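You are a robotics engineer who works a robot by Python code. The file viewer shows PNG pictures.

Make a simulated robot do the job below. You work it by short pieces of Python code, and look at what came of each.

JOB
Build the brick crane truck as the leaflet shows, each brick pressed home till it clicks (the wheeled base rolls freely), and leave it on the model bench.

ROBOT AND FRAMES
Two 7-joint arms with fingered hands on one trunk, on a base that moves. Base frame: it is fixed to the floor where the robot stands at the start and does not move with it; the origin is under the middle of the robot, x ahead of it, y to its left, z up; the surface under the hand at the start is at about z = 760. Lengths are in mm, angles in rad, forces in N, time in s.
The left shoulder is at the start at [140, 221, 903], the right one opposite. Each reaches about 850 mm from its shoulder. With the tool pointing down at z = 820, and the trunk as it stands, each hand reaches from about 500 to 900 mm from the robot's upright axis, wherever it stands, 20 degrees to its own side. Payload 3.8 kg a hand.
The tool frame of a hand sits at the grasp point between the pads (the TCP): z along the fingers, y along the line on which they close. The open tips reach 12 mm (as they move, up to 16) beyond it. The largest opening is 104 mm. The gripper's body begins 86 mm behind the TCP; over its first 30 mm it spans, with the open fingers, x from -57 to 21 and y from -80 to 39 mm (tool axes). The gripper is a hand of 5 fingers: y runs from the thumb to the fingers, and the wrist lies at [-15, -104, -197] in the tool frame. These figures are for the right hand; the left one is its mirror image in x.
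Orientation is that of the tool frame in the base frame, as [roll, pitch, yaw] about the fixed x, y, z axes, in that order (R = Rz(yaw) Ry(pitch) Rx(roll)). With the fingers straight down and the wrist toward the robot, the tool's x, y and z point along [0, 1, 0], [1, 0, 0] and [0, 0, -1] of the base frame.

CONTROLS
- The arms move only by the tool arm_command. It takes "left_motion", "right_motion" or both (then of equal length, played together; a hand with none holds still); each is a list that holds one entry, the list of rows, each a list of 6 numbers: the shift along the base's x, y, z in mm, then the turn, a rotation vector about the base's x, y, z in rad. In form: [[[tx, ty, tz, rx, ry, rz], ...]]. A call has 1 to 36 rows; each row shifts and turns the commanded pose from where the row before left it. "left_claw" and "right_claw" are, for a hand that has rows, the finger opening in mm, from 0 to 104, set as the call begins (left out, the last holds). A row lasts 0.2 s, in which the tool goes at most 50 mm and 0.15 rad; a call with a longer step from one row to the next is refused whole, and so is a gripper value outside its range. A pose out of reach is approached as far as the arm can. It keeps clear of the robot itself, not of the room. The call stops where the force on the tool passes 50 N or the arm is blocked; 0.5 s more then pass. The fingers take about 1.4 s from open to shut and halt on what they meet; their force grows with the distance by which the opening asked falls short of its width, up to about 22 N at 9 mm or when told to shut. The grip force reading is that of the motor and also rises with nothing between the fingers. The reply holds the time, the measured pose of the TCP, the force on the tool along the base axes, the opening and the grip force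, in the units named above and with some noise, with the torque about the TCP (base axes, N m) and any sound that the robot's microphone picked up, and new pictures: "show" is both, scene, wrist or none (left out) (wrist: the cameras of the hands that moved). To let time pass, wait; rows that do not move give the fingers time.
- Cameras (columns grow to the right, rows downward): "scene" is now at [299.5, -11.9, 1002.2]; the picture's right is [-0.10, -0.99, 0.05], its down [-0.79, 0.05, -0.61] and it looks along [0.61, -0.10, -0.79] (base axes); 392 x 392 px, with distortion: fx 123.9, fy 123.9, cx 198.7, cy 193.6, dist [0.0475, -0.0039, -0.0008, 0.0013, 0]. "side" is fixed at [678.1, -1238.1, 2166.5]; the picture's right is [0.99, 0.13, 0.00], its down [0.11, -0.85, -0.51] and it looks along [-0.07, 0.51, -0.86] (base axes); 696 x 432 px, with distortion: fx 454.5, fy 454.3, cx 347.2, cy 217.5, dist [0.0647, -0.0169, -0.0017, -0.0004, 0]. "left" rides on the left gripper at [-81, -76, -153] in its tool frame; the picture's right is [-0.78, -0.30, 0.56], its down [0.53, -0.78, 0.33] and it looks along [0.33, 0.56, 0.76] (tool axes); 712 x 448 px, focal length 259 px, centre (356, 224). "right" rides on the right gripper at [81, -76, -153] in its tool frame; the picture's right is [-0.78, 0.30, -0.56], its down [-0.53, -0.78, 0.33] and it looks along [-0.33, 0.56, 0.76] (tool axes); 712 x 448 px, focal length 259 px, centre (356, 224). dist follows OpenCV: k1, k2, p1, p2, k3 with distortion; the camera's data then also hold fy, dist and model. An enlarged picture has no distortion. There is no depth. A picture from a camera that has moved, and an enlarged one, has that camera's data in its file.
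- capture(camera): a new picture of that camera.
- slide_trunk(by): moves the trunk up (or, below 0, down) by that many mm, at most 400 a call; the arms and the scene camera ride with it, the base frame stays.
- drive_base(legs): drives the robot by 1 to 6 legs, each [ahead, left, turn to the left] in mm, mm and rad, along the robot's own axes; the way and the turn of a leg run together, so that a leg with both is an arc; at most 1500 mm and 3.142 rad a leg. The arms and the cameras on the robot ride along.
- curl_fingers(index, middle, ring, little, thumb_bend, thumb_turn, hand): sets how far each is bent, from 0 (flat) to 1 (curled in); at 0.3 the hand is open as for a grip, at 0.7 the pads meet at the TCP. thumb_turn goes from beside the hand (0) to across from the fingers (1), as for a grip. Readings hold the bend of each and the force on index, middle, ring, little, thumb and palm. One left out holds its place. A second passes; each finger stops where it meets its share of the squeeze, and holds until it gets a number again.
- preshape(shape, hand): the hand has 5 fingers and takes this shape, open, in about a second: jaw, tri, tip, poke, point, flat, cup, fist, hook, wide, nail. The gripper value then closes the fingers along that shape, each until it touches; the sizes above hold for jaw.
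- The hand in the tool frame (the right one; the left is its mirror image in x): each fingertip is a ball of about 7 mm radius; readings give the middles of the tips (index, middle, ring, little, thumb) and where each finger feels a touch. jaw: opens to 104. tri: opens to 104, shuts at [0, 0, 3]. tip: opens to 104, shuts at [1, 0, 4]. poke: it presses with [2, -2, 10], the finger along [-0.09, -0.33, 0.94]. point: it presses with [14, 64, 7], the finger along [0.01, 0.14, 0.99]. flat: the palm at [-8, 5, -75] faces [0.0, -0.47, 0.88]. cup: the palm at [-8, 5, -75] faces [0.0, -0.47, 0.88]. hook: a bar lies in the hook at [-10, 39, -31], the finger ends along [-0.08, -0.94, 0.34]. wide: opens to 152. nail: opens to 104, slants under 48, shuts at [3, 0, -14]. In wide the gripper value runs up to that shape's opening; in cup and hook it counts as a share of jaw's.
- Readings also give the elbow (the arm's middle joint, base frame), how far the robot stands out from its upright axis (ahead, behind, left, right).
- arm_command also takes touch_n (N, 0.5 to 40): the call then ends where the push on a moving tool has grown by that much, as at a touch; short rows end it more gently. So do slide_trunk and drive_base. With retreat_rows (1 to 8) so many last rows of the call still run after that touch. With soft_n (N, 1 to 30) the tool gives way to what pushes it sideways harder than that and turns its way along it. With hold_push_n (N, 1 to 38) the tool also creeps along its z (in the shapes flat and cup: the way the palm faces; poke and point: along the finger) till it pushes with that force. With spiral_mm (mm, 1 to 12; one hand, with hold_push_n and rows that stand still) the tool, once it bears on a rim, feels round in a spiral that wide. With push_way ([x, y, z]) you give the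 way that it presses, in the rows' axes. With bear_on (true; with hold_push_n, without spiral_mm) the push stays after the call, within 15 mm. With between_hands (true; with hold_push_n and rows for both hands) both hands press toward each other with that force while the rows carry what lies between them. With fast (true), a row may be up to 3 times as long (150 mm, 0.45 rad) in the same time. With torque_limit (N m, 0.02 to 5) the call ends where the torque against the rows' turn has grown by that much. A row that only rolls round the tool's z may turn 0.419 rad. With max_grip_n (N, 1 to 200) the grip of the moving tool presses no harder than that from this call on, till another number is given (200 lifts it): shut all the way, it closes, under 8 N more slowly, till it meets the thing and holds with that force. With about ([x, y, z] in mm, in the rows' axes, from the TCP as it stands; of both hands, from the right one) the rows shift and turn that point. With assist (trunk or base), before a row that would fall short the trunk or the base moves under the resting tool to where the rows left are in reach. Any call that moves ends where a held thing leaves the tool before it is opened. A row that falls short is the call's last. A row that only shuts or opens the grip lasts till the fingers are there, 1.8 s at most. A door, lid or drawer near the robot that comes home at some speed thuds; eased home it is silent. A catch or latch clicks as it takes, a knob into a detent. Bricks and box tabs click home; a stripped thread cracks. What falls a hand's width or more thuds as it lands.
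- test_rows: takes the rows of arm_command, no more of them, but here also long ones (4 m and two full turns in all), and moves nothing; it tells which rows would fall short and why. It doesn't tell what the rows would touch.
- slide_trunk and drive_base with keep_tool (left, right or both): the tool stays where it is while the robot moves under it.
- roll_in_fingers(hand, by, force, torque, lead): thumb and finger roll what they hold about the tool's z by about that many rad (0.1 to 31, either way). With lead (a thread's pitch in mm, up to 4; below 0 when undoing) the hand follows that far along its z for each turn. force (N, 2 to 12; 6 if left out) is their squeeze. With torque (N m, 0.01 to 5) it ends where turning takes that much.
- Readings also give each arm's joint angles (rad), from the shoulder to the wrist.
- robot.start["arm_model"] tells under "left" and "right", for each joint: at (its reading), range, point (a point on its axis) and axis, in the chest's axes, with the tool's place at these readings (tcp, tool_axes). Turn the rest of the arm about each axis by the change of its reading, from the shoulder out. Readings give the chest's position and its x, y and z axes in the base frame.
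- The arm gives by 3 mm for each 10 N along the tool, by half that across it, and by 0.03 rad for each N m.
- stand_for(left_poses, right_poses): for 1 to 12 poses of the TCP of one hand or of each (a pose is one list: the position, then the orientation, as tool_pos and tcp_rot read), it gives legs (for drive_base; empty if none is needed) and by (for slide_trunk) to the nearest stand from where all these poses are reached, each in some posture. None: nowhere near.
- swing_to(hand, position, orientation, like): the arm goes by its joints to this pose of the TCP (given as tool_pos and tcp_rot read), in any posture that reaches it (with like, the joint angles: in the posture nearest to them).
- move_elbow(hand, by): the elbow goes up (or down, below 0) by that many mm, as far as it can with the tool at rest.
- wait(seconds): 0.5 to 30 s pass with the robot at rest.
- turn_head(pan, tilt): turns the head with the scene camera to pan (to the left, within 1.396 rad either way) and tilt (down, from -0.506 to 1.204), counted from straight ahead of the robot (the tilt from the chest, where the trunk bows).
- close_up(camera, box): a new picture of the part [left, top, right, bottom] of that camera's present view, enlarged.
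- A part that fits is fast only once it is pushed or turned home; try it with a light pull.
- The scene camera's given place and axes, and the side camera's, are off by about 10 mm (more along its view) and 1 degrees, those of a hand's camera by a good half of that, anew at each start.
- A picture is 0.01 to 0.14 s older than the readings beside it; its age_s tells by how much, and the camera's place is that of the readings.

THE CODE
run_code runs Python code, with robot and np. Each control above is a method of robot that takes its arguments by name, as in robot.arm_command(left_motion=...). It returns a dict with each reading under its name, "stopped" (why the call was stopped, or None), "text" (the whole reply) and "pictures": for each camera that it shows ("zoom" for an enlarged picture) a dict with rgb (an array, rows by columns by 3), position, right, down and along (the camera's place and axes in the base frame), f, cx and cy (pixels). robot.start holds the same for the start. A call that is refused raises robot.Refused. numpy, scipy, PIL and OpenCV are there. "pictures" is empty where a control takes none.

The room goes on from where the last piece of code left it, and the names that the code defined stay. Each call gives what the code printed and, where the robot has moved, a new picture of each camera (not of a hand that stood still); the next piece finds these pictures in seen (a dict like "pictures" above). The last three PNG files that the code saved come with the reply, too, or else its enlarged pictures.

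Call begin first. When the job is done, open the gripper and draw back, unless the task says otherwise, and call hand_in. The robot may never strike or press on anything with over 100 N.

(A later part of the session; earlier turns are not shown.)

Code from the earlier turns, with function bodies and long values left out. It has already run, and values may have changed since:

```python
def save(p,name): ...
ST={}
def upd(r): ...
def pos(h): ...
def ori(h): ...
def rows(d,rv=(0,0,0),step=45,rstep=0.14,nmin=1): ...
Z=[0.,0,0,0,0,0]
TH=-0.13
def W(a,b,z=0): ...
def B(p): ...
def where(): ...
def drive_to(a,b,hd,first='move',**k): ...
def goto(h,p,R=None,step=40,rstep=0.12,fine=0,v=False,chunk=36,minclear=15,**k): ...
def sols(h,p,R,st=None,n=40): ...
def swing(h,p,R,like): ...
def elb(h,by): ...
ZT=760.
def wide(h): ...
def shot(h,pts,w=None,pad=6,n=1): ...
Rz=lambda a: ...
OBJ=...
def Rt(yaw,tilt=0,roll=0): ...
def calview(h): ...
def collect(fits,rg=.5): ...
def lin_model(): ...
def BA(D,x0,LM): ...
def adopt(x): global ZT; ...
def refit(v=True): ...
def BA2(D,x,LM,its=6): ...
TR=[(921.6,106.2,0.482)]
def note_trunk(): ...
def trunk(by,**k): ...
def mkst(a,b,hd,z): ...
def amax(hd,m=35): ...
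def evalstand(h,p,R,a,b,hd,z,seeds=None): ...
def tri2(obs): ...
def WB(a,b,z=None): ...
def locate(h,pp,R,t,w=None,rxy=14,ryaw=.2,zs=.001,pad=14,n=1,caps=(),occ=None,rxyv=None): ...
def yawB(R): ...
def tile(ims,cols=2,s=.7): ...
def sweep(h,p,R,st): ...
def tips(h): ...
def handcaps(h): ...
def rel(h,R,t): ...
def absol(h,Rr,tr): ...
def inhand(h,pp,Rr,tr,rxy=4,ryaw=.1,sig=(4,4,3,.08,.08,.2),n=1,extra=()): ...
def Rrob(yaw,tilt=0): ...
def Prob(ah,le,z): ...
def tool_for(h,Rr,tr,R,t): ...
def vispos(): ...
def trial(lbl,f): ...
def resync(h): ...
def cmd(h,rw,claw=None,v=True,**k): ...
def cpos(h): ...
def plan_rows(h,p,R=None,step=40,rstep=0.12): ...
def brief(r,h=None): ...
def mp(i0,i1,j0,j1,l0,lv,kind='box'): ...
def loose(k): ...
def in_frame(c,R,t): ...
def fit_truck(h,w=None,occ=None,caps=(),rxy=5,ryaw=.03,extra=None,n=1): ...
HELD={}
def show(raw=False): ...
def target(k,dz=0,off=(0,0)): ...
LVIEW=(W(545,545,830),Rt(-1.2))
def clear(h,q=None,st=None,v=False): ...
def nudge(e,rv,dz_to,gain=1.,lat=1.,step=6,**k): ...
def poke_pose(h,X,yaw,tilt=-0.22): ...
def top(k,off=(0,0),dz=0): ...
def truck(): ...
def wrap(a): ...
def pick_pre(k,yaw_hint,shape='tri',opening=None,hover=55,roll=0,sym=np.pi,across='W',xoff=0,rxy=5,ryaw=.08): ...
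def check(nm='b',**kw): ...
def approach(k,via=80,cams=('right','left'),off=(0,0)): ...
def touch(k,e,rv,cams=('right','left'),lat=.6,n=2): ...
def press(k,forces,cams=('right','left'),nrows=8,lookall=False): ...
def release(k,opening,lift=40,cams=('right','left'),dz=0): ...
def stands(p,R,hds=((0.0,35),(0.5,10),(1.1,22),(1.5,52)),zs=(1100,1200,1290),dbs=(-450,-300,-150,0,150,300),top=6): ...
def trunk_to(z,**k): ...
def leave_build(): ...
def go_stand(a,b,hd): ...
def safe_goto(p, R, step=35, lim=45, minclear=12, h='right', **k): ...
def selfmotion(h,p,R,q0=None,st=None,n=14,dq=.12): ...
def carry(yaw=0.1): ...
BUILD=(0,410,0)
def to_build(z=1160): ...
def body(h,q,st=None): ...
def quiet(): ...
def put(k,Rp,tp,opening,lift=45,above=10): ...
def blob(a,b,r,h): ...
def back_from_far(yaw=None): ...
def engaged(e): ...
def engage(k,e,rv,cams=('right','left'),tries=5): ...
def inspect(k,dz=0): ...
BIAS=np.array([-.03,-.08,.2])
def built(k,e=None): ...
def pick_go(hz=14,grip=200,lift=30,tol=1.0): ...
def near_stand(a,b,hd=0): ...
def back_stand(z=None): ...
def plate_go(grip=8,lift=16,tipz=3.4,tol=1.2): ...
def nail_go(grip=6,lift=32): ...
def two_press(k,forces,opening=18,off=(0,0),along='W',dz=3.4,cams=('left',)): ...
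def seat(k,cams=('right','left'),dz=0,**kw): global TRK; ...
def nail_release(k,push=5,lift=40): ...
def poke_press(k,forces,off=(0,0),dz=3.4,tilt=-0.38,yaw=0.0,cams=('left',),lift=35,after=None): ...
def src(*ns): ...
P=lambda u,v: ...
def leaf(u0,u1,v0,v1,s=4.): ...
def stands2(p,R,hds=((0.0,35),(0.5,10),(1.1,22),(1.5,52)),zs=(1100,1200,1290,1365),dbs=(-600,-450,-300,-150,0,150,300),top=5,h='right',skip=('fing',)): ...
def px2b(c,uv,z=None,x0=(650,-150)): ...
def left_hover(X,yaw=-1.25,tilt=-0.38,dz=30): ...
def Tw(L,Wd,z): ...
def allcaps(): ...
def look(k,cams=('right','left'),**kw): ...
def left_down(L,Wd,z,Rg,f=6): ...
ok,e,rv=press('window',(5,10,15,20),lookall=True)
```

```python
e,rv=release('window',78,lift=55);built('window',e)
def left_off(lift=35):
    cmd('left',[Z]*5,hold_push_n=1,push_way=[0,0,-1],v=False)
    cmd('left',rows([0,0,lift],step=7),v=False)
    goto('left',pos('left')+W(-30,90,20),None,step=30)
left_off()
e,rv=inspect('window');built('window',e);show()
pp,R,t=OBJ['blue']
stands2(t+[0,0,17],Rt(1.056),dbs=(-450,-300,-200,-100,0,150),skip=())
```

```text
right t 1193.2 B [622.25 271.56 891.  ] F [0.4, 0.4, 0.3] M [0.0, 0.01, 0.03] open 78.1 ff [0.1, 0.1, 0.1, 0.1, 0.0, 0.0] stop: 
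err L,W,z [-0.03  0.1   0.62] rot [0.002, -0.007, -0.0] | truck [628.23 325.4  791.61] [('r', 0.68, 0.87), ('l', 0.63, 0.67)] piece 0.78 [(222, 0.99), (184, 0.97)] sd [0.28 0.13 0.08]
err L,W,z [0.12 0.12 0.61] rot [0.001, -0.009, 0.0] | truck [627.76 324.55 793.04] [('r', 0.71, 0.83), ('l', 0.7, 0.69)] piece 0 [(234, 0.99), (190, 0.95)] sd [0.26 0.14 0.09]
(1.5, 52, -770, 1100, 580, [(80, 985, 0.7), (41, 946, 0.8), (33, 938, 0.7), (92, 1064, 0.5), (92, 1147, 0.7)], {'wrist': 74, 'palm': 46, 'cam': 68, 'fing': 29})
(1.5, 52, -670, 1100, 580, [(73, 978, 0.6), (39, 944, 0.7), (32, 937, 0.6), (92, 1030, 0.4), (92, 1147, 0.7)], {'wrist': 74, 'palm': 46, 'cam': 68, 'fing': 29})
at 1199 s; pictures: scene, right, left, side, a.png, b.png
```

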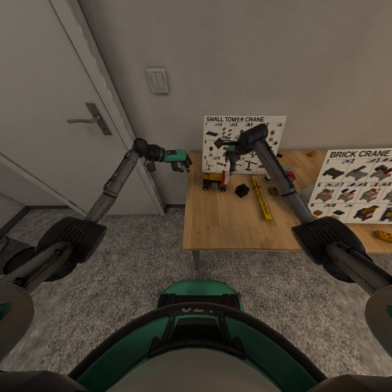

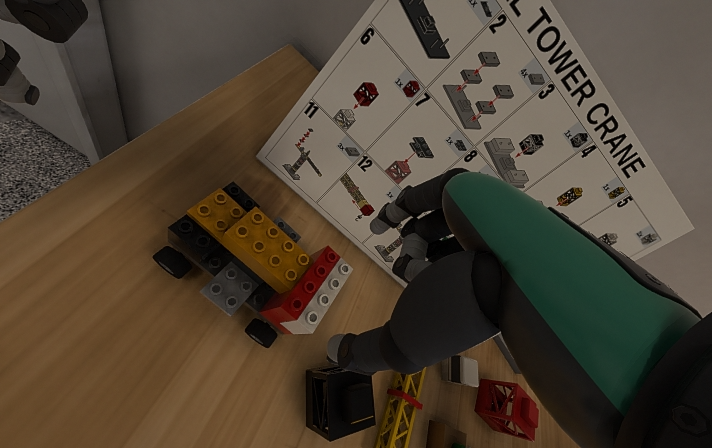

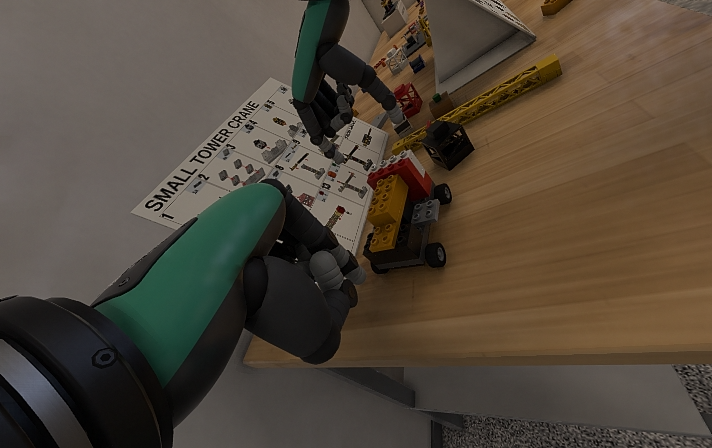

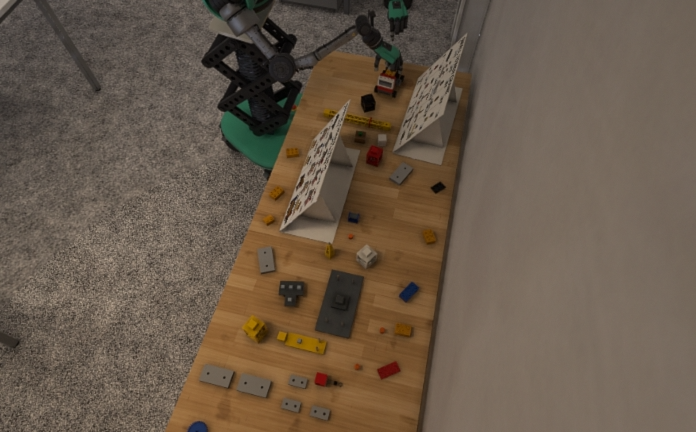

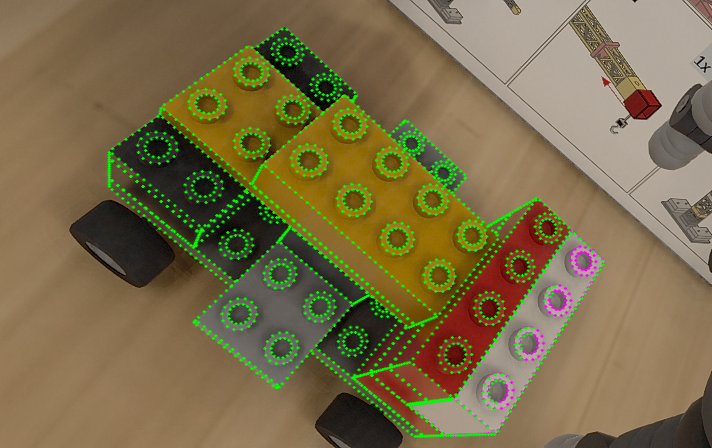

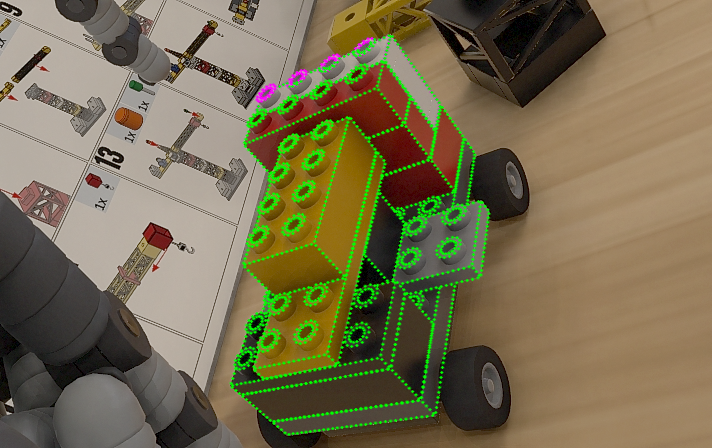

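```python
LVIEW0=LVIEW;LVIEW=(W(575,520,875),Rt(-1.25,-.38))
upd(robot.preshape(shape='tri',hand='right'));cmd('right',[Z],claw=80,v=False)
leave_build()
go_stand(52,-720,1.5)
safe_goto(W(760,-600,1150),Rt(1.1,0,-.1),lim=45)
trunk_to(1120)
print(B(pos('right')),clear('right',v=True),ST['right_joint angles'])
pick_pre('blue',1.056,'tri',roll=-.1,hover=60)
```

```text
trunk 1367.7 stop: None clear 507 274
travel [ 486.14  240.35 1142.8 ] [0.52, 0.504, -0.372, 2.035, 0.464, -1.669, 0.456] [ 164.33   59.1  1155.7 ] [  61.71  875.59 1218.2 ]
drive -> [-56.13 416.24   0.01] stop: None []
drive -> [ -70.48 -720.62    1.49] stop: None []
drive -> [  45.77 -722.66    1.5 ] stop: None []
right at [ 761.18 -599.08 1150.3 ] {'upper': 289, 'elbow': 264, 'fore': 226, 'wrist': 208, 'palm': 175, 'cam': 285, 'fing': 154} [-0.445, 0.651, 1.388, 1.772, 0.946, -1.592, -0.48]
trunk 1117.5 stop: None clear 589 6
[ 760.33 -601.01  904.1 ] {'upper': 31, 'elbow': 6, 'fore': 39, 'wrist': 210, 'palm': 154, 'cam': 149, 'fing': 71} [-0.316, 0.602, 1.538, 1.798, 1.0, -1.66, -0.565]
right at [ 881.34 -570.06  838.4 ] err 1.44 0.0048 clear 34 q [-0.197, 0.888, 1.333, 1.138, 0.953, -1.342, -0.754]
blue [ 881.95 -571.23  760.64] yaw 1.054 0.71 [(389, 0.99)] {'upper': 77, 'elbow': 52, 'fore': 85, 'wrist': 93, 'palm': 55, 'cam': 120, 'fing': 33}
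at 1241 s; pictures: scene, right, left, side, a.png
```

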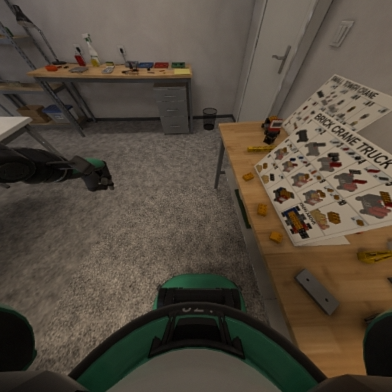

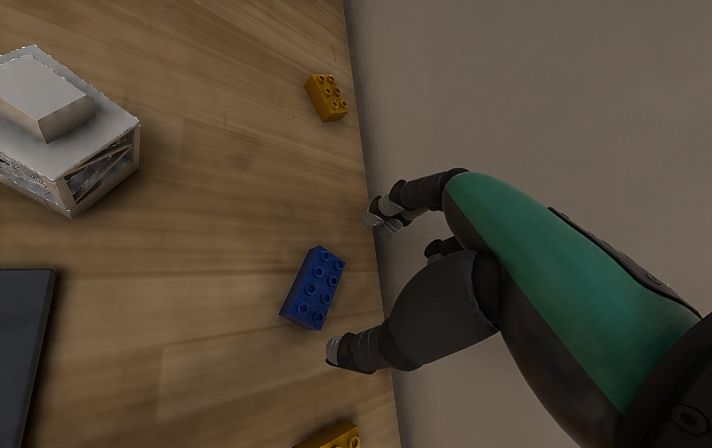

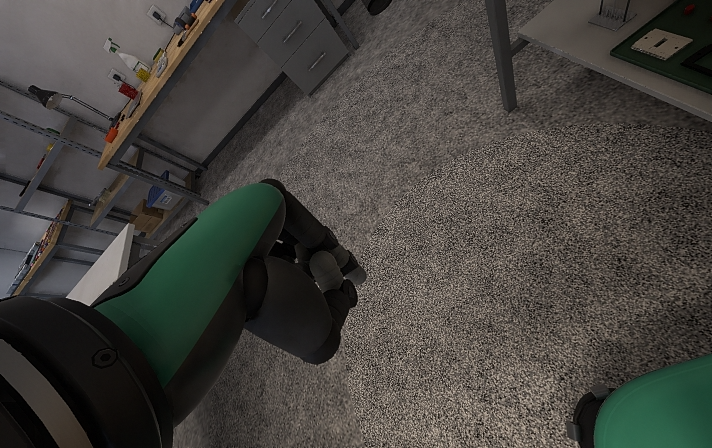

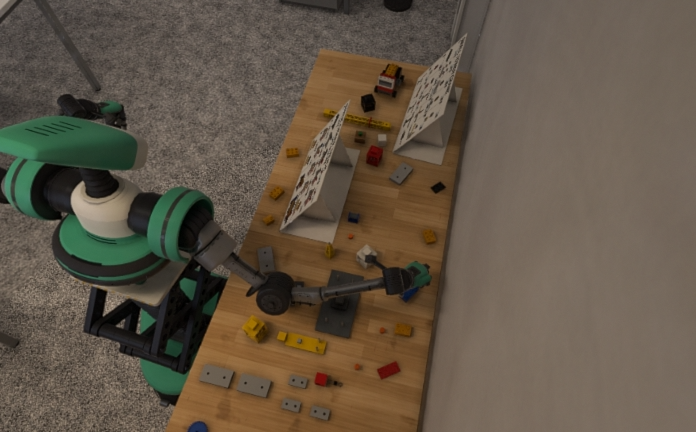

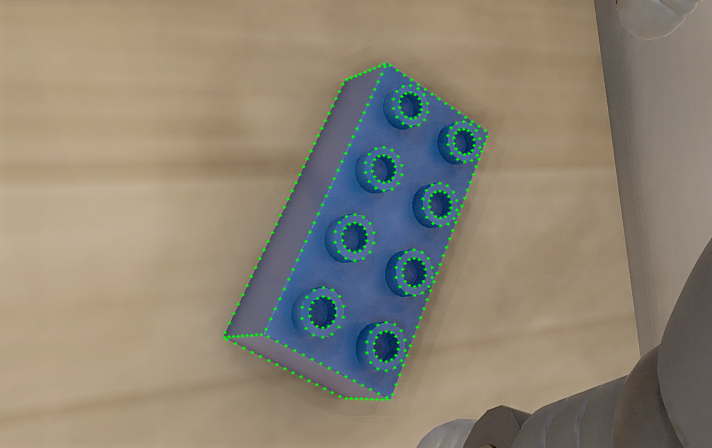

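```python
elb('right',80);resync('right')
HELD['xoff']=2.
pick_go(hz=14,lift=40)
print(clear('right',v=True))
```

```text
None [-0.867, 0.998, 1.281, 1.138, 1.529, -0.997, -0.628] [ 528.43 -802.06 1036.8 ] 34
at grasp: off [-1.77  1.69  0.32] [(361, 0.95)] 32
at grasp: off [ 0.89  0.79 -0.67] [(366, 0.96)] 30
right t 1249.1 B [ 884.12 -572.82  777.8 ] F [-0.1, -0.8, 0.8] M [0.01, -0.03, 0.01] open 58.7 ff [11.3, 9.1, 0.0, 0.0, 20.5, 0.0] stop: 
inhand sc 0.22 [(294, 0.43)] t_rel [ 3.5   2.36 18.12] tilt(world) [-0.03  0.01] yaw -0.522 sd [0.69 0.35 0.76 0.01 0.01 0.01]
{'upper': 139, 'elbow': 114, 'fore': 107, 'wrist': 89, 'palm': 52, 'cam': 99, 'fing': 30}
at 1251 s; pictures: scene, right, side, b.png
```

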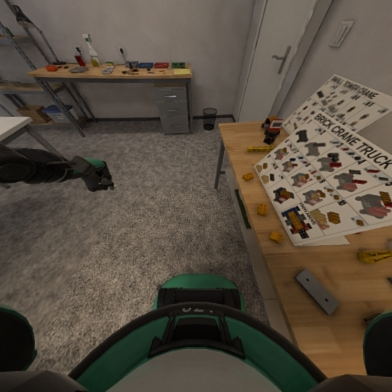

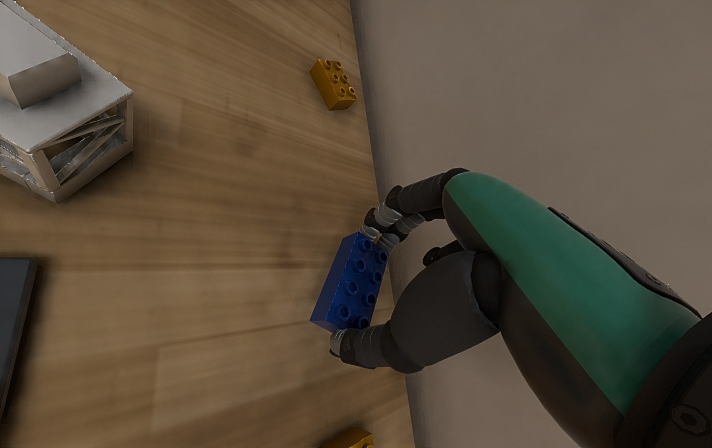

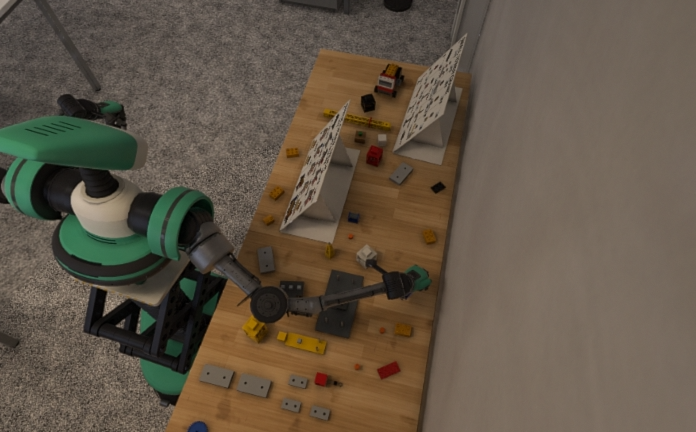

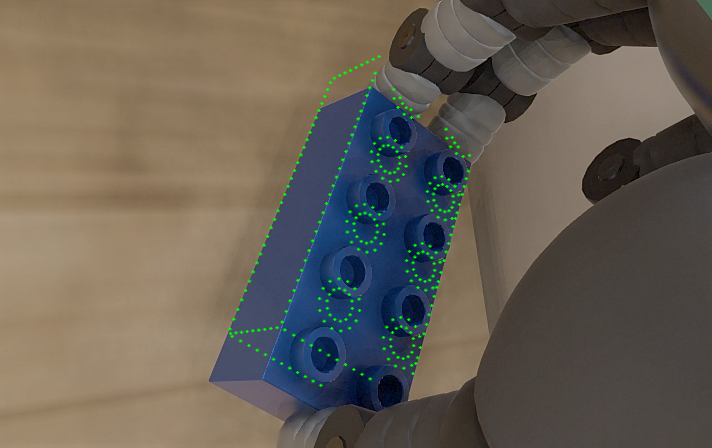

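```python
HELD['t']=np.array([3,-6.,17.4]);HELD['R']=Rt(1.054,0,-.1).inv()*OBJ['blue'][1]
check(rxy=7);print(ST['right_fingertips'])
```

```text
inhand sc 0.62 [(320, 0.97)] t_rel [ 4.16 -7.26 16.95] tilt(world) [-0.01 -0.  ] yaw -0.52 sd [0.41 0.15 0.41 0.01 0.01 0.01]
[[8.8, 29.8, 3.5], [-8.5, 30.0, 3.0], [-26.4, -5.1, -65.1], [-37.2, -5.3, -70.4], [-0.4, -42.6, 2.8]]
at 1251 s; pictures: b.png
```

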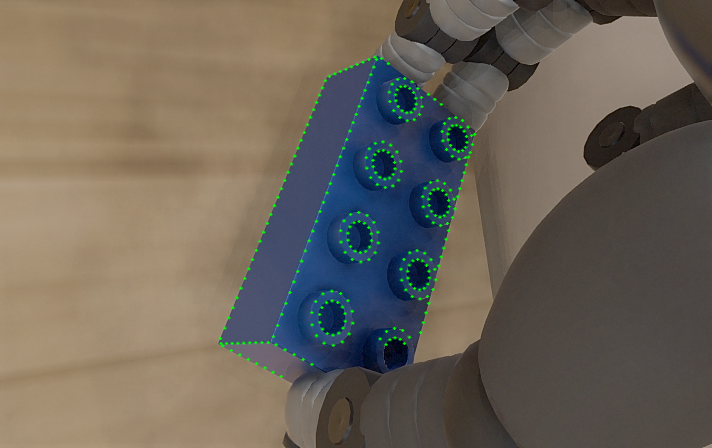

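```python
def check(nm='b',**kw):
    pp=loose(HELD['k']);T=np.array(ST['right_fingertips']);ym=(T[0,1]+T[4,1])/2
    c=HELD['R'].apply([0,0,HELD.get('hz',14 if pp[0]['lv']>1 else 3)])+HELD['t']
    if abs(c[1]-ym)>2.5: HELD['t']=HELD['t']+[0,ym-c[1],0]
    HELD['R'],HELD['t'],im=inhand('right',pp,HELD['R'],HELD['t'],ryaw=.1 if pp[0]['kind']!='round' else 0,**kw);save(im,nm+'.png')
def to_build(z=1160):
    w=where()
    if abs(w[2])>.1:
        if w[0]>-40: drive_to(-70,w[1],w[2])
        drive_to(-70,w[1],0) 
    if abs(where()[1]-BUILD[1])>40: drive_to(min(-70,where()[0]),BUILD[1],0)
    drive_to(*BUILD);resync('left');resync('right')
    trunk_to(z)
    goto('left',W(510,610,920),Rt(-0.8,-.15),chunk=4)
    goto('left',*LVIEW,chunk=4)
    print('build',B(pos('right')),ST['right_joint angles'],clear('right'),clear('left'))
back_from_far()
to_build()
check()
e,rv=approach('blue',via=70,off=(-4,0));show()
```

```text
right at [ 849.46 -572.31  960.2 ] {'upper': 154, 'elbow': 129, 'fore': 141, 'wrist': 123, 'palm': 86, 'cam': 196, 'fing': 64} [-0.822, 0.97, 1.623, 1.358, 1.328, -1.367, -0.476]
trunk 1367.7 stop: None clear 708 63
right at [ 779.11 -541.07 1140.4 ] {'upper': 292, 'elbow': 267, 'fore': 214, 'wrist': 196, 'palm': 158, 'cam': 258, 'fing': 136} [-0.288, 0.728, 1.21, 1.667, 0.806, -1.534, -0.401]
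drive -> [-147.64 -719.01    1.5 ] stop: None []
None [0.126, 0.607, 1.237, 1.667, 0.475, -1.721, -0.653] [ 269.61 -699.96 1147.5 ] 110
right at [  54.22 -242.72 1145.2 ] err 1.71 0.0051 clear 345 q [0.436, 0.213, -0.194, 2.032, 0.222, -1.766, 0.199]
drive -> [ -73.42 -718.18    0.01] stop: None []
drive -> [-75.21 414.04   0.01] stop: None []
drive -> [  1.41 407.32   0.01] stop: None []
trunk 1158.8 stop: None clear 433 101
build [489.81 245.47 935.9 ] [0.496, 0.26, -0.192, 2.183, 0.258, -1.829, 0.255] 100 184
inhand sc 0.65 [(312, 0.95)] t_rel [ 3.18 -7.75 15.29] tilt(world) [ 0.   -0.09] yaw -1.478 sd [0.28 0.26 0.4  0.01 0.01 0.  ]
err L,W,z [-2.66  1.27 24.21] rot [0.002, -0.0, 0.021] | truck [628.25 324.36 792.38] [('r', 0.63, 0.75), ('l', 0.58, 0.65)] piece 0.68 [(305, 0.97), (297, 0.91)] sd [0.12 0.11 0.09]
err L,W,z [-4.96  0.37 14.07] rot [-0.004, -0.005, 0.003] | truck [628.21 324.18 793.41] [('r', 0.58, 0.85), ('l', 0.52, 0.63)] piece 0.69 [(312, 0.96), (296, 0.91)] sd [0.13 0.12 0.1 ]
err L,W,z [-3.84 -0.4   8.68] rot [0.004, 0.006, -0.006] | truck [628.56 324.97 793.12] [('r', 0.41, 0.74), ('l', 0.59, 0.62)] piece 0.7 [(314, 0.96), (301, 0.87)] sd [0.13 0.12 0.1 ]
at 1296 s; pictures: scene, right, left, side, a.png, b.png
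```

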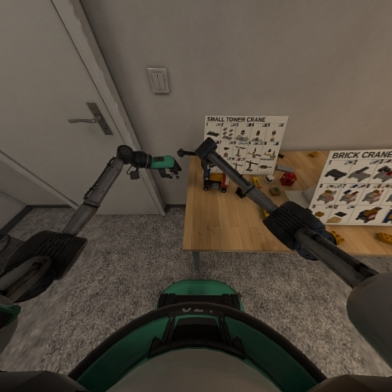

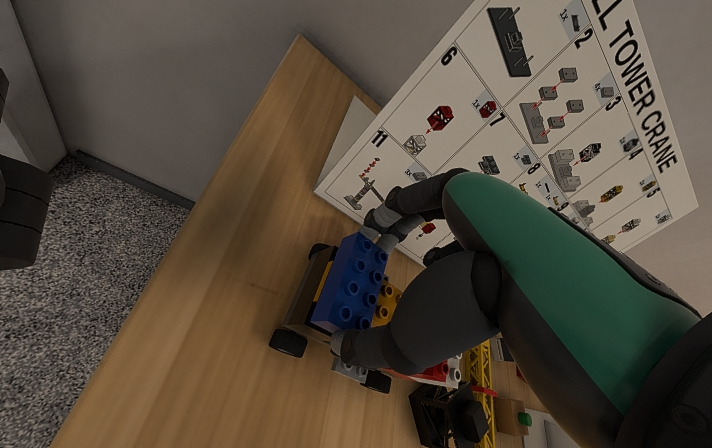

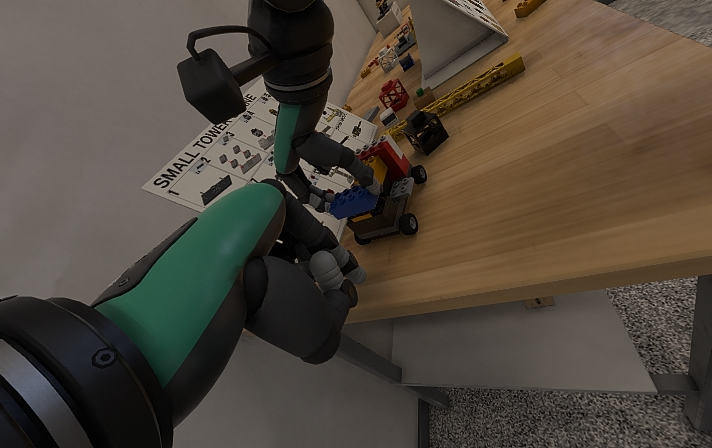

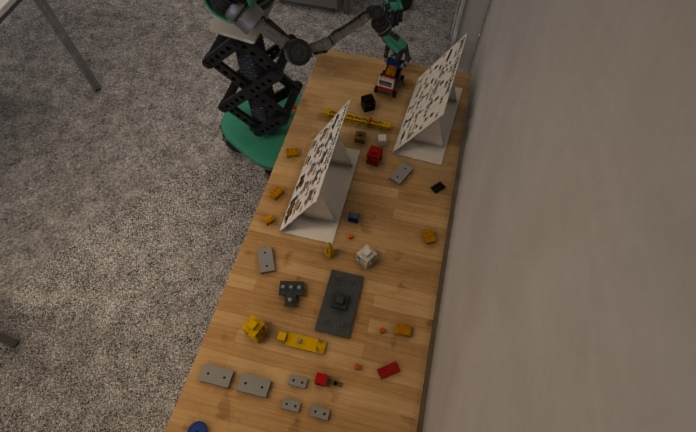

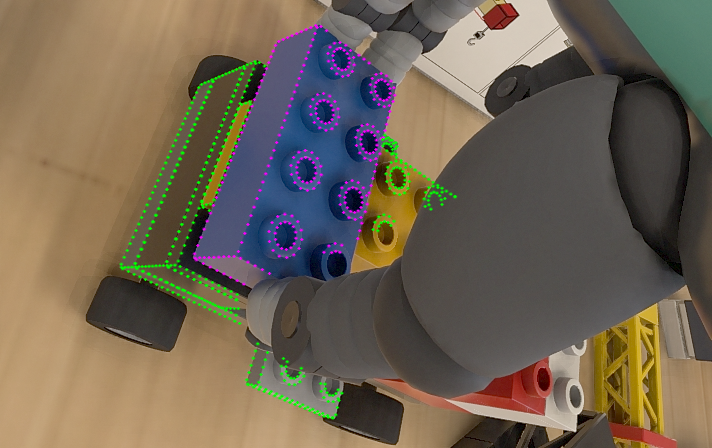

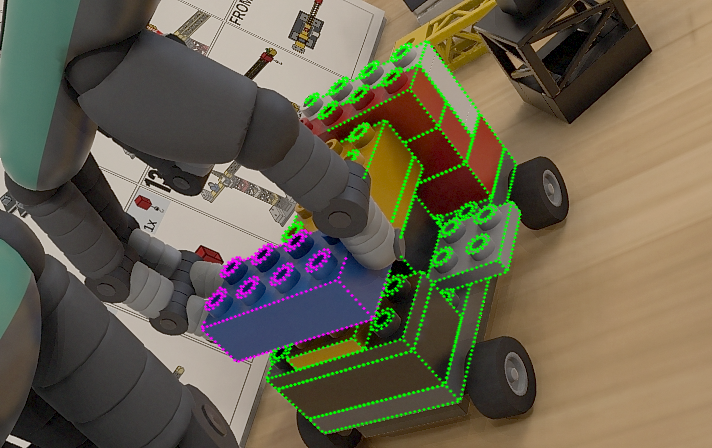

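```python
nudge(e,rv,7.5,lat=.95);e,rv=look('blue')
e,rv=engage('blue',e,rv);show()
```

```text
err L,W,z [0.29 0.35 6.88] rot [-0.005, -0.003, 0.002] | truck [627.45 325.17 791.64] [('r', 0.6, 0.8), ('l', 0.59, 0.65)] piece 0.7 [(313, 0.97), (299, 0.89)] sd [0.13 0.12 0.1 ]
touch F [0.6, -0.7, -0.6] stopped []
err L,W,z [-0.1  -0.08  3.76] rot [-0.002, -0.002, -0.002] | truck [628.05 325.34 792.81] [('r', 0.56, 0.77), ('l', 0.63, 0.64)] piece 0.63 [(320, 0.95), (303, 0.89)] sd [0.14 0.12 0.1 ]
at 1299 s; pictures: scene, right, side, a.png, b.png
```

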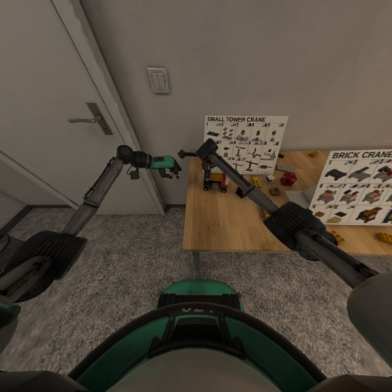

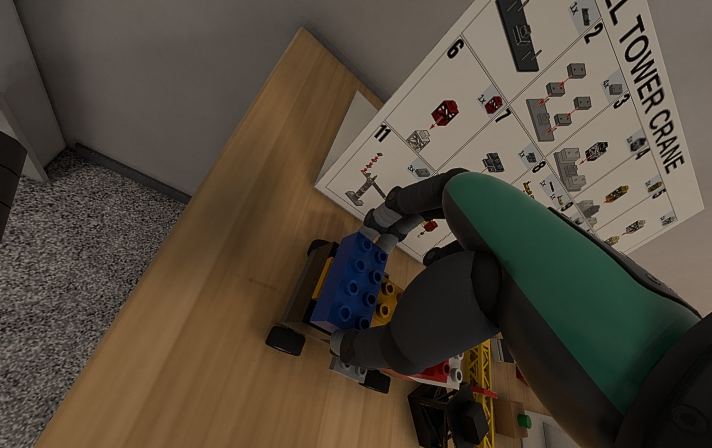

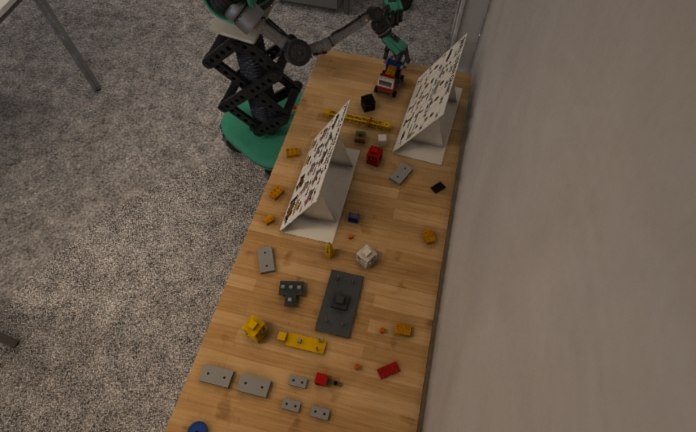

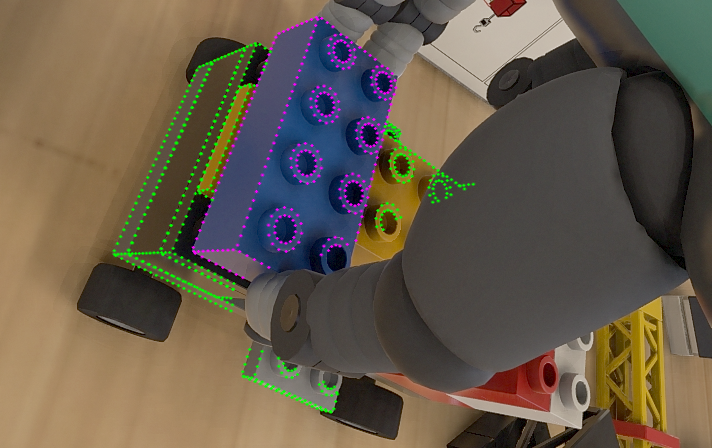

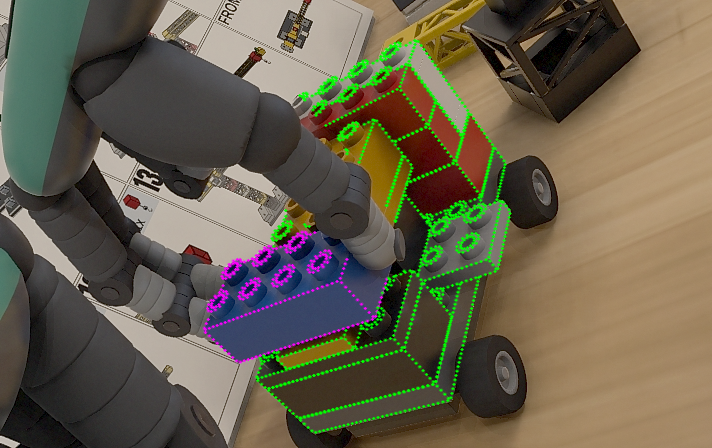

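```python
ok,e,rv=press('blue',(6,11,16,21),lookall=True);print(ok);show()
```

```text
right t 1300.3 B [641.29 370.46 843.6 ] F [0.3, -0.2, 6.5] M [0.0, 0.01, -0.01] open 55.7 ff [12.1, 9.2, 0.1, 0.1, 20.4, 0.1] stop: 
err L,W,z [-0.24 -0.04  3.56] rot [0.005, 0.005, 0.0] | truck [628.56 325.7  793.14] [('r', 0.41, 0.79), ('l', 0.61, 0.61)] piece 0.71 [(315, 0.95), (299, 0.91)] sd [0.13 0.12 0.1 ]
right t 1302.3 B [641.49 371.19 840.7 ] F [0.0, 0.4, 10.1] M [0.06, 0.05, 0.01] open 55.3 ff [11.8, 9.2, 0.0, 0.1, 20.7, 0.0] stop: 
err L,W,z [-0.3  -0.14  1.36] rot [0.005, 0.025, -0.002] | truck [629.26 326.63 792.53] [('r', 0.37, 0.73), ('l', 0.67, 0.62)] piece 0.7 [(317, 0.97), (301, 0.88)] sd [0.12 0.12 0.1 ]
right t 1304.3 B [641.55 373.11 839.4 ] F [1.3, -0.2, 16.2] M [0.06, 0.17, 0.0] open 55.7 ff [12.0, 9.9, 0.1, 0.0, 20.9, 0.0] stop: 
   > heard: click
err L,W,z [-0.06  0.06  0.43] rot [0.006, -0.005, -0.003] | truck [627.48 327.17 793.07] [('r', 0.73, 0.82), ('l', 0.66, 0.62)] piece 0.65 [(309, 0.96), (293, 0.92)] sd [0.13 0.12 0.11]
True
at 1304 s; pictures: scene, right, side, a.png, b.png
```

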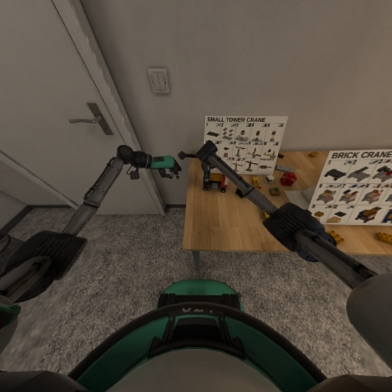

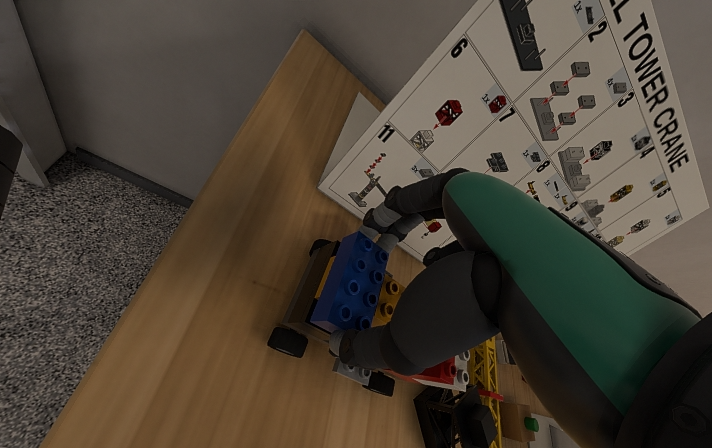

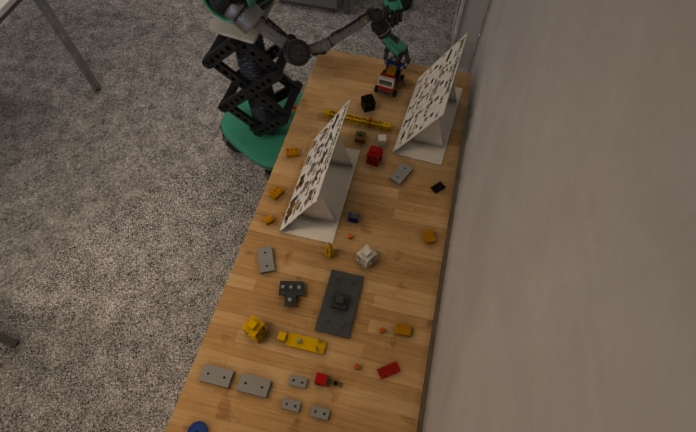

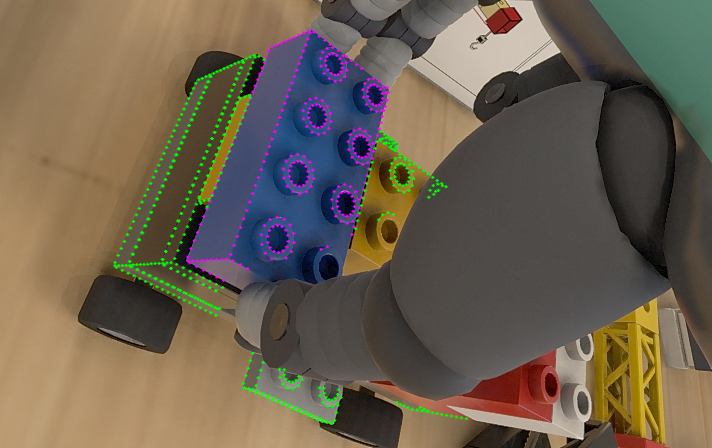

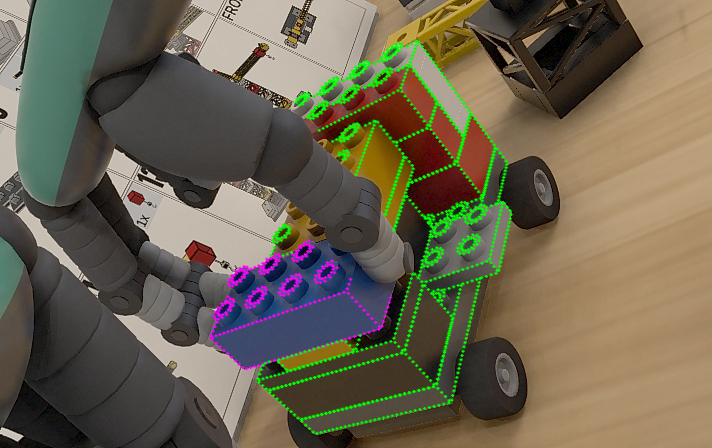

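```python
release('blue',90,lift=50)
e,rv=inspect('blue');built('blue',e);show()
OBJ['redp']=(loose('redp'),Rz(TH+.65-np.pi/2),W(872,-828,ZT))
for yaw in (0.65,2.22):
    print(yaw);stands2(W(872,-828,ZT+16),Rt(yaw),dbs=(-450,-300,-200,-100,0,150),zs=(1050,1100,1150,1200),skip=())
```

```text
right t 1310.5 B [639.77 370.46 889.2 ] F [1.1, 0.1, -1.8] M [-0.01, -0.03, -0.02] open 88.6 ff [0.0, 0.0, 0.0, 0.0, 0.0, 0.0] stop: 
err L,W,z [-0.09 -0.1   0.52] rot [0.002, -0.005, -0.004] | truck [627.8  325.15 792.07] [('r', 0.7, 0.79), ('l', 0.64, 0.64)] piece 0.76 [(389, 0.98), (363, 0.9)] sd [0.1  0.08 0.08]
err L,W,z [-0.03  0.08  0.39] rot [0.005, -0.002, -0.002] | truck [628.85 326.92 792.07] [('r', 0.73, 0.82), ('l', 0.66, 0.65)] piece 0.78 [(370, 0.98), (363, 0.92)] sd [0.09 0.07 0.06]
0.65
(1.1, 22, -928, 1150, 586, [(89, 994, 0.8), (102, 1022, 0.8), (102, 1095, 0.8), (102, 1074, 0.8)], {'wrist': 84, 'palm': 64, 'cam': 67, 'fing': 42})
(1.1, 22, -828, 1150, 581, [(102, 1022, 0.9), (102, 990, 0.9), (102, 993, 0.9), (102, 1122, 0.5), (102, 1117, 0.6)], {'wrist': 84, 'palm': 64, 'cam': 67, 'fing': 42})
(1.5, 52, -1128, 1150, 580, [(102, 1041, 0.9), (95, 1000, 0.9), (99, 1004, 0.9), (102, 1124, 0.9), (102, 1123, 0.9)], {'wrist': 84, 'palm': 64, 'cam': 67, 'fing': 42})
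(1.5, 52, -828, 1150, 560, [(102, 1009, 0.4), (77, 964, 0.7), (80, 966, 0.7), (102, 1107, 0.3), (102, 1191, 0.7)], {'wrist': 84, 'palm': 64, 'cam': 67, 'fing': 42})
(1.5, 52, -1028, 1200, 577, [(102, 1072, 0.7), (102, 1027, 0.9), (102, 1027, 0.9), (102, 1174, 0.1), (102, 1181, 0.2)], {'wrist': 84, 'palm': 64, 'cam': 67, 'fing': 42})
2.22
at 1312 s; pictures: scene, right, side, a.png, b.png
```

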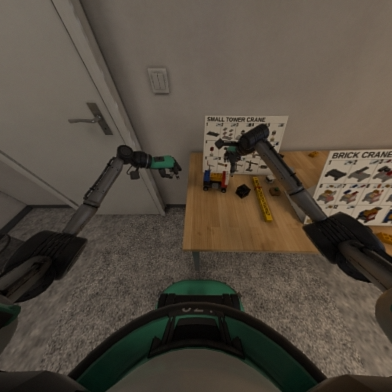

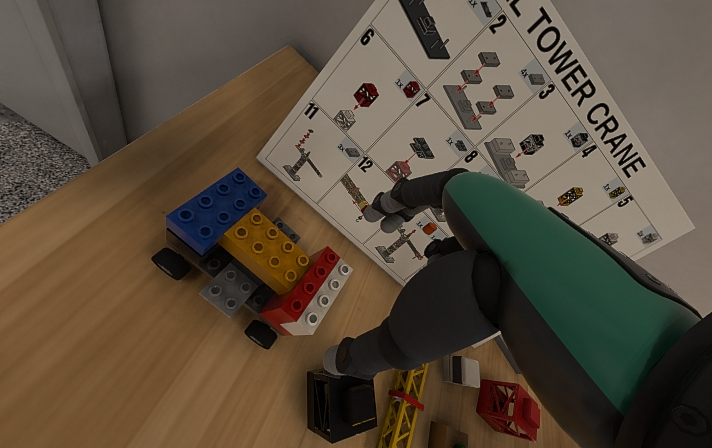

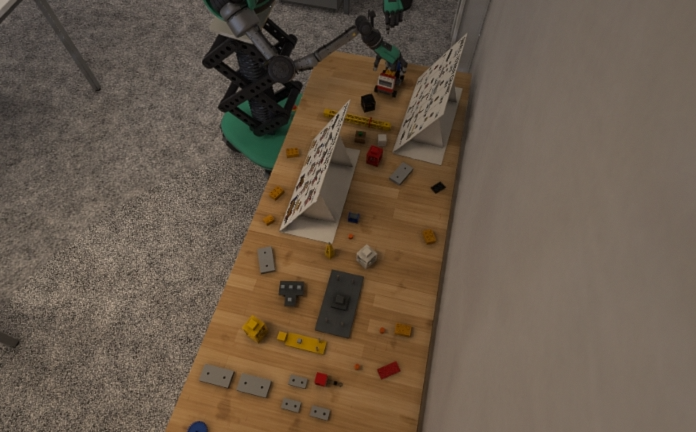

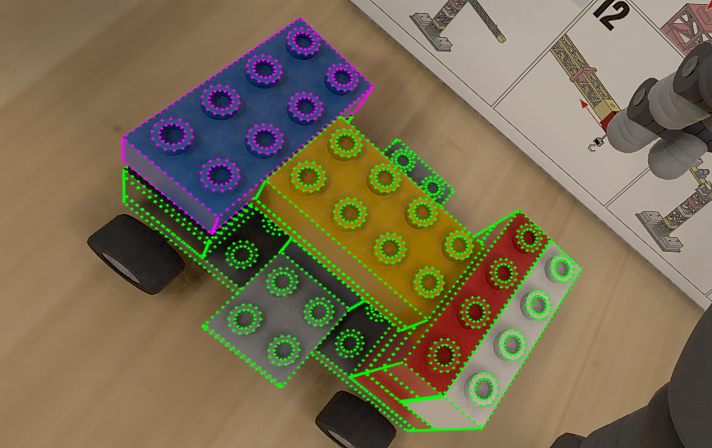

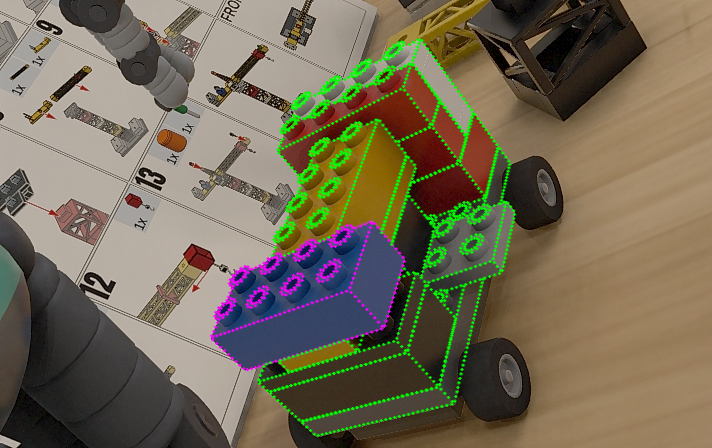

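```python
quiet()
print(np.round(np.array(TR),2).tolist())
for yaw in (-0.92,-0.3,0.2):
    print(yaw);stands2(W(872,-828,ZT+1),Rt(yaw),hds=((0.0,35),(0.5,10),(1.1,22),(1.5,52)),dbs=(-300,-150,0,150,300),zs=(1000,1050,1100,1150),skip=(),top=4)
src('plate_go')
```

```text
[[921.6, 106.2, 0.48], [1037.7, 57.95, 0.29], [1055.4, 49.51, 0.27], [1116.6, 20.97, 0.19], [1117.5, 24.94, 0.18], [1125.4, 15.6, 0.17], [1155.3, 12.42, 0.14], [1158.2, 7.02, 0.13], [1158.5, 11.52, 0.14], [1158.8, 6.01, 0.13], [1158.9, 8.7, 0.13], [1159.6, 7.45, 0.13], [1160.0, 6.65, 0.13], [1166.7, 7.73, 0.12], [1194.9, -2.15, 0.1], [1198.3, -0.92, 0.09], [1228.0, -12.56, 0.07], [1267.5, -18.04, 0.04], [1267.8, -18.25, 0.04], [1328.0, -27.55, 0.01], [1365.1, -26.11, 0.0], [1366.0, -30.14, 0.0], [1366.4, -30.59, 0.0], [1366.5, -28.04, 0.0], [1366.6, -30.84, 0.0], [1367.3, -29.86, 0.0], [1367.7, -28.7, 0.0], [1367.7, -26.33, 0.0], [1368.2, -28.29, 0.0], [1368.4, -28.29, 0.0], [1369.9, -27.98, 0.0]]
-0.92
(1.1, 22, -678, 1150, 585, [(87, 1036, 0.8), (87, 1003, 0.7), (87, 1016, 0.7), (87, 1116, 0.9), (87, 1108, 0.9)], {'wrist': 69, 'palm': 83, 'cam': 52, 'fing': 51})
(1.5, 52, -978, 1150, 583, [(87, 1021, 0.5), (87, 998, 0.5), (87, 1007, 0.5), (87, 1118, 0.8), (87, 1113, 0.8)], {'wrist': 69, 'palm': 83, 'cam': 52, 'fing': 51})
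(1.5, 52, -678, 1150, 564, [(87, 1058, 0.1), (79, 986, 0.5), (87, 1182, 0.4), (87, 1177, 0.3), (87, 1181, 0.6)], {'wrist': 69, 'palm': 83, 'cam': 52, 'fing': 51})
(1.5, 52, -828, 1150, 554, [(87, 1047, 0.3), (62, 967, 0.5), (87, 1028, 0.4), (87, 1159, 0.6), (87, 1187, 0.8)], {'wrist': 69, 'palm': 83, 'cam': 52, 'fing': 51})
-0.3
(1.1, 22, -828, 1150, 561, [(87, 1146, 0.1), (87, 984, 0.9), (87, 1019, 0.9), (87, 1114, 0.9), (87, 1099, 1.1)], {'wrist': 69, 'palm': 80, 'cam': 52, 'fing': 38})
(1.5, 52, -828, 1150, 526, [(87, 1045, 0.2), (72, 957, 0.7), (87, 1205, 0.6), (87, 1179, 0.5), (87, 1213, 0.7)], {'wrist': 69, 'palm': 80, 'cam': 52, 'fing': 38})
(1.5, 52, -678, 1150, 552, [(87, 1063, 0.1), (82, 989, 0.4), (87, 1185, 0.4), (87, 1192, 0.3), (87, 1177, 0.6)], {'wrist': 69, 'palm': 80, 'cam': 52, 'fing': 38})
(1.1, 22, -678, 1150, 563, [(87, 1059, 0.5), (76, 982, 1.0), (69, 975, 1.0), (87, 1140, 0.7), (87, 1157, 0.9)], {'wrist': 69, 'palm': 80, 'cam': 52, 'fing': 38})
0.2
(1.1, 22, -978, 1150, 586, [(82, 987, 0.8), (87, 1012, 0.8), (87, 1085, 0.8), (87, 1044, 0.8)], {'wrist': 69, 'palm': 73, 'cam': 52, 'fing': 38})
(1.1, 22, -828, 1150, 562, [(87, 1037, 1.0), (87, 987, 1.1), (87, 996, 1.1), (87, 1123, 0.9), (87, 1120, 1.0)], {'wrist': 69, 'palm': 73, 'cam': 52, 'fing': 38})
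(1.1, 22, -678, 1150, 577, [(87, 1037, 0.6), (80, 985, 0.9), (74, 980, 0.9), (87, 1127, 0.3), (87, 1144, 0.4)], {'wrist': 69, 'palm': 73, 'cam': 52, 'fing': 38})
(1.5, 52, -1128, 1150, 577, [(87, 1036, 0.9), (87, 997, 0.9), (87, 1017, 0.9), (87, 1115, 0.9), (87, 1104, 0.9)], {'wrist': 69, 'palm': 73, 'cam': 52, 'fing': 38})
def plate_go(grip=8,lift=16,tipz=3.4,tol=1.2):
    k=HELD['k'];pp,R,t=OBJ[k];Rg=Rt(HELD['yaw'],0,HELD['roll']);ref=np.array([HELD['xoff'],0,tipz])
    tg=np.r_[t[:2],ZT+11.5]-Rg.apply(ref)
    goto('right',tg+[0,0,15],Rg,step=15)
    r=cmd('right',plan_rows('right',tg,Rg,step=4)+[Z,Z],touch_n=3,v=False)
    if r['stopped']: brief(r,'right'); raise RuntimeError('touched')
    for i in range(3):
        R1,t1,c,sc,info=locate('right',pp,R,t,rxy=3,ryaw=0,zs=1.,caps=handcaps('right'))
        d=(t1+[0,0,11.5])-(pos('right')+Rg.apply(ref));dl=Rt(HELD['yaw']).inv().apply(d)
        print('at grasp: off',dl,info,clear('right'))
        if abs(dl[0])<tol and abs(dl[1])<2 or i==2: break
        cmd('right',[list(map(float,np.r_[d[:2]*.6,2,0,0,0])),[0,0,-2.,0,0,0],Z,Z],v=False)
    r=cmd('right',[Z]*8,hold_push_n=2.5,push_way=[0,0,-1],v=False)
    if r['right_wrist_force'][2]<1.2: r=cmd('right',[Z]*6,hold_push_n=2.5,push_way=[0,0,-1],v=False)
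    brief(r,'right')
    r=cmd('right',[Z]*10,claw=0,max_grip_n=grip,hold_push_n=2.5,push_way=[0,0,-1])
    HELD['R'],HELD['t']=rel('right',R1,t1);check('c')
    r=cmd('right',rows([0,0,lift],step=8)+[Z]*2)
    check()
at 1312 s; pictures: none, as the robot has not moved
```

```python
upd(robot.preshape(shape='nail',hand='right'));cmd('right',[Z],claw=44,v=False)
leave_build()
go_stand(20,-700,1.1)
safe_goto(W(800,-800,1150),Rt(0.2),lim=45)
print(B(ST['right_elbow']))
elb('right',70);resync('right')
trunk_to(1150)
print(B(pos('right')),clear('right',v=True),ST['right_joint angles'])
safe_goto(W(820,-850,890),Rt(0.1),lim=45)
cmd('right',[Z]*2,v=False)
w=wide('right');save(w.rgb.astype(np.uint8),'a.png')
```

```text
trunk 1365.7 stop: None clear 504 278
travel [ 493.26  243.8  1145.9 ] [0.578, 0.586, -0.442, 2.023, 0.545, -1.634, 0.522] [ 174.44   41.16 1168.6 ] [  62.32  881.72 1224.3 ]
drive -> [-64.52 405.56   0.01] stop: None []
drive -> [ -62.28 -693.83    1.1 ] stop: None []
drive -> [  21.36 -698.73    1.1 ] stop: None []
right at [ 799.94 -799.85 1150.9 ] {'upper': 323, 'elbow': 298, 'fore': 235, 'wrist': 217, 'palm': 145, 'cam': 236, 'fing': 127} [-0.271, 0.866, 1.063, 1.574, 0.651, -1.471, 0.159]
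[ 422.23 -928.5  1200.4 ]
None [-0.826, 1.023, 1.194, 1.58, 0.958, -1.241, 0.387] [ 419.49 -987.05 1271.6 ] 129
trunk 1148.2 stop: None clear 462 79
[ 799.72 -800.48  936.7 ] {'upper': 104, 'elbow': 79, 'fore': 112, 'wrist': 218, 'palm': 146, 'cam': 228, 'fing': 127} [-0.236, 0.822, 1.206, 1.642, 0.705, -1.503, 0.11]
right at [ 819.39 -849.14  889.6 ] {'upper': 97, 'elbow': 72, 'fore': 105, 'wrist': 197, 'palm': 128, 'cam': 180, 'fing': 108} [-0.244, 0.78, 1.225, 1.504, 0.641, -1.377, 0.077]
at 1354 s; pictures: scene, right, left, side, a.png
```

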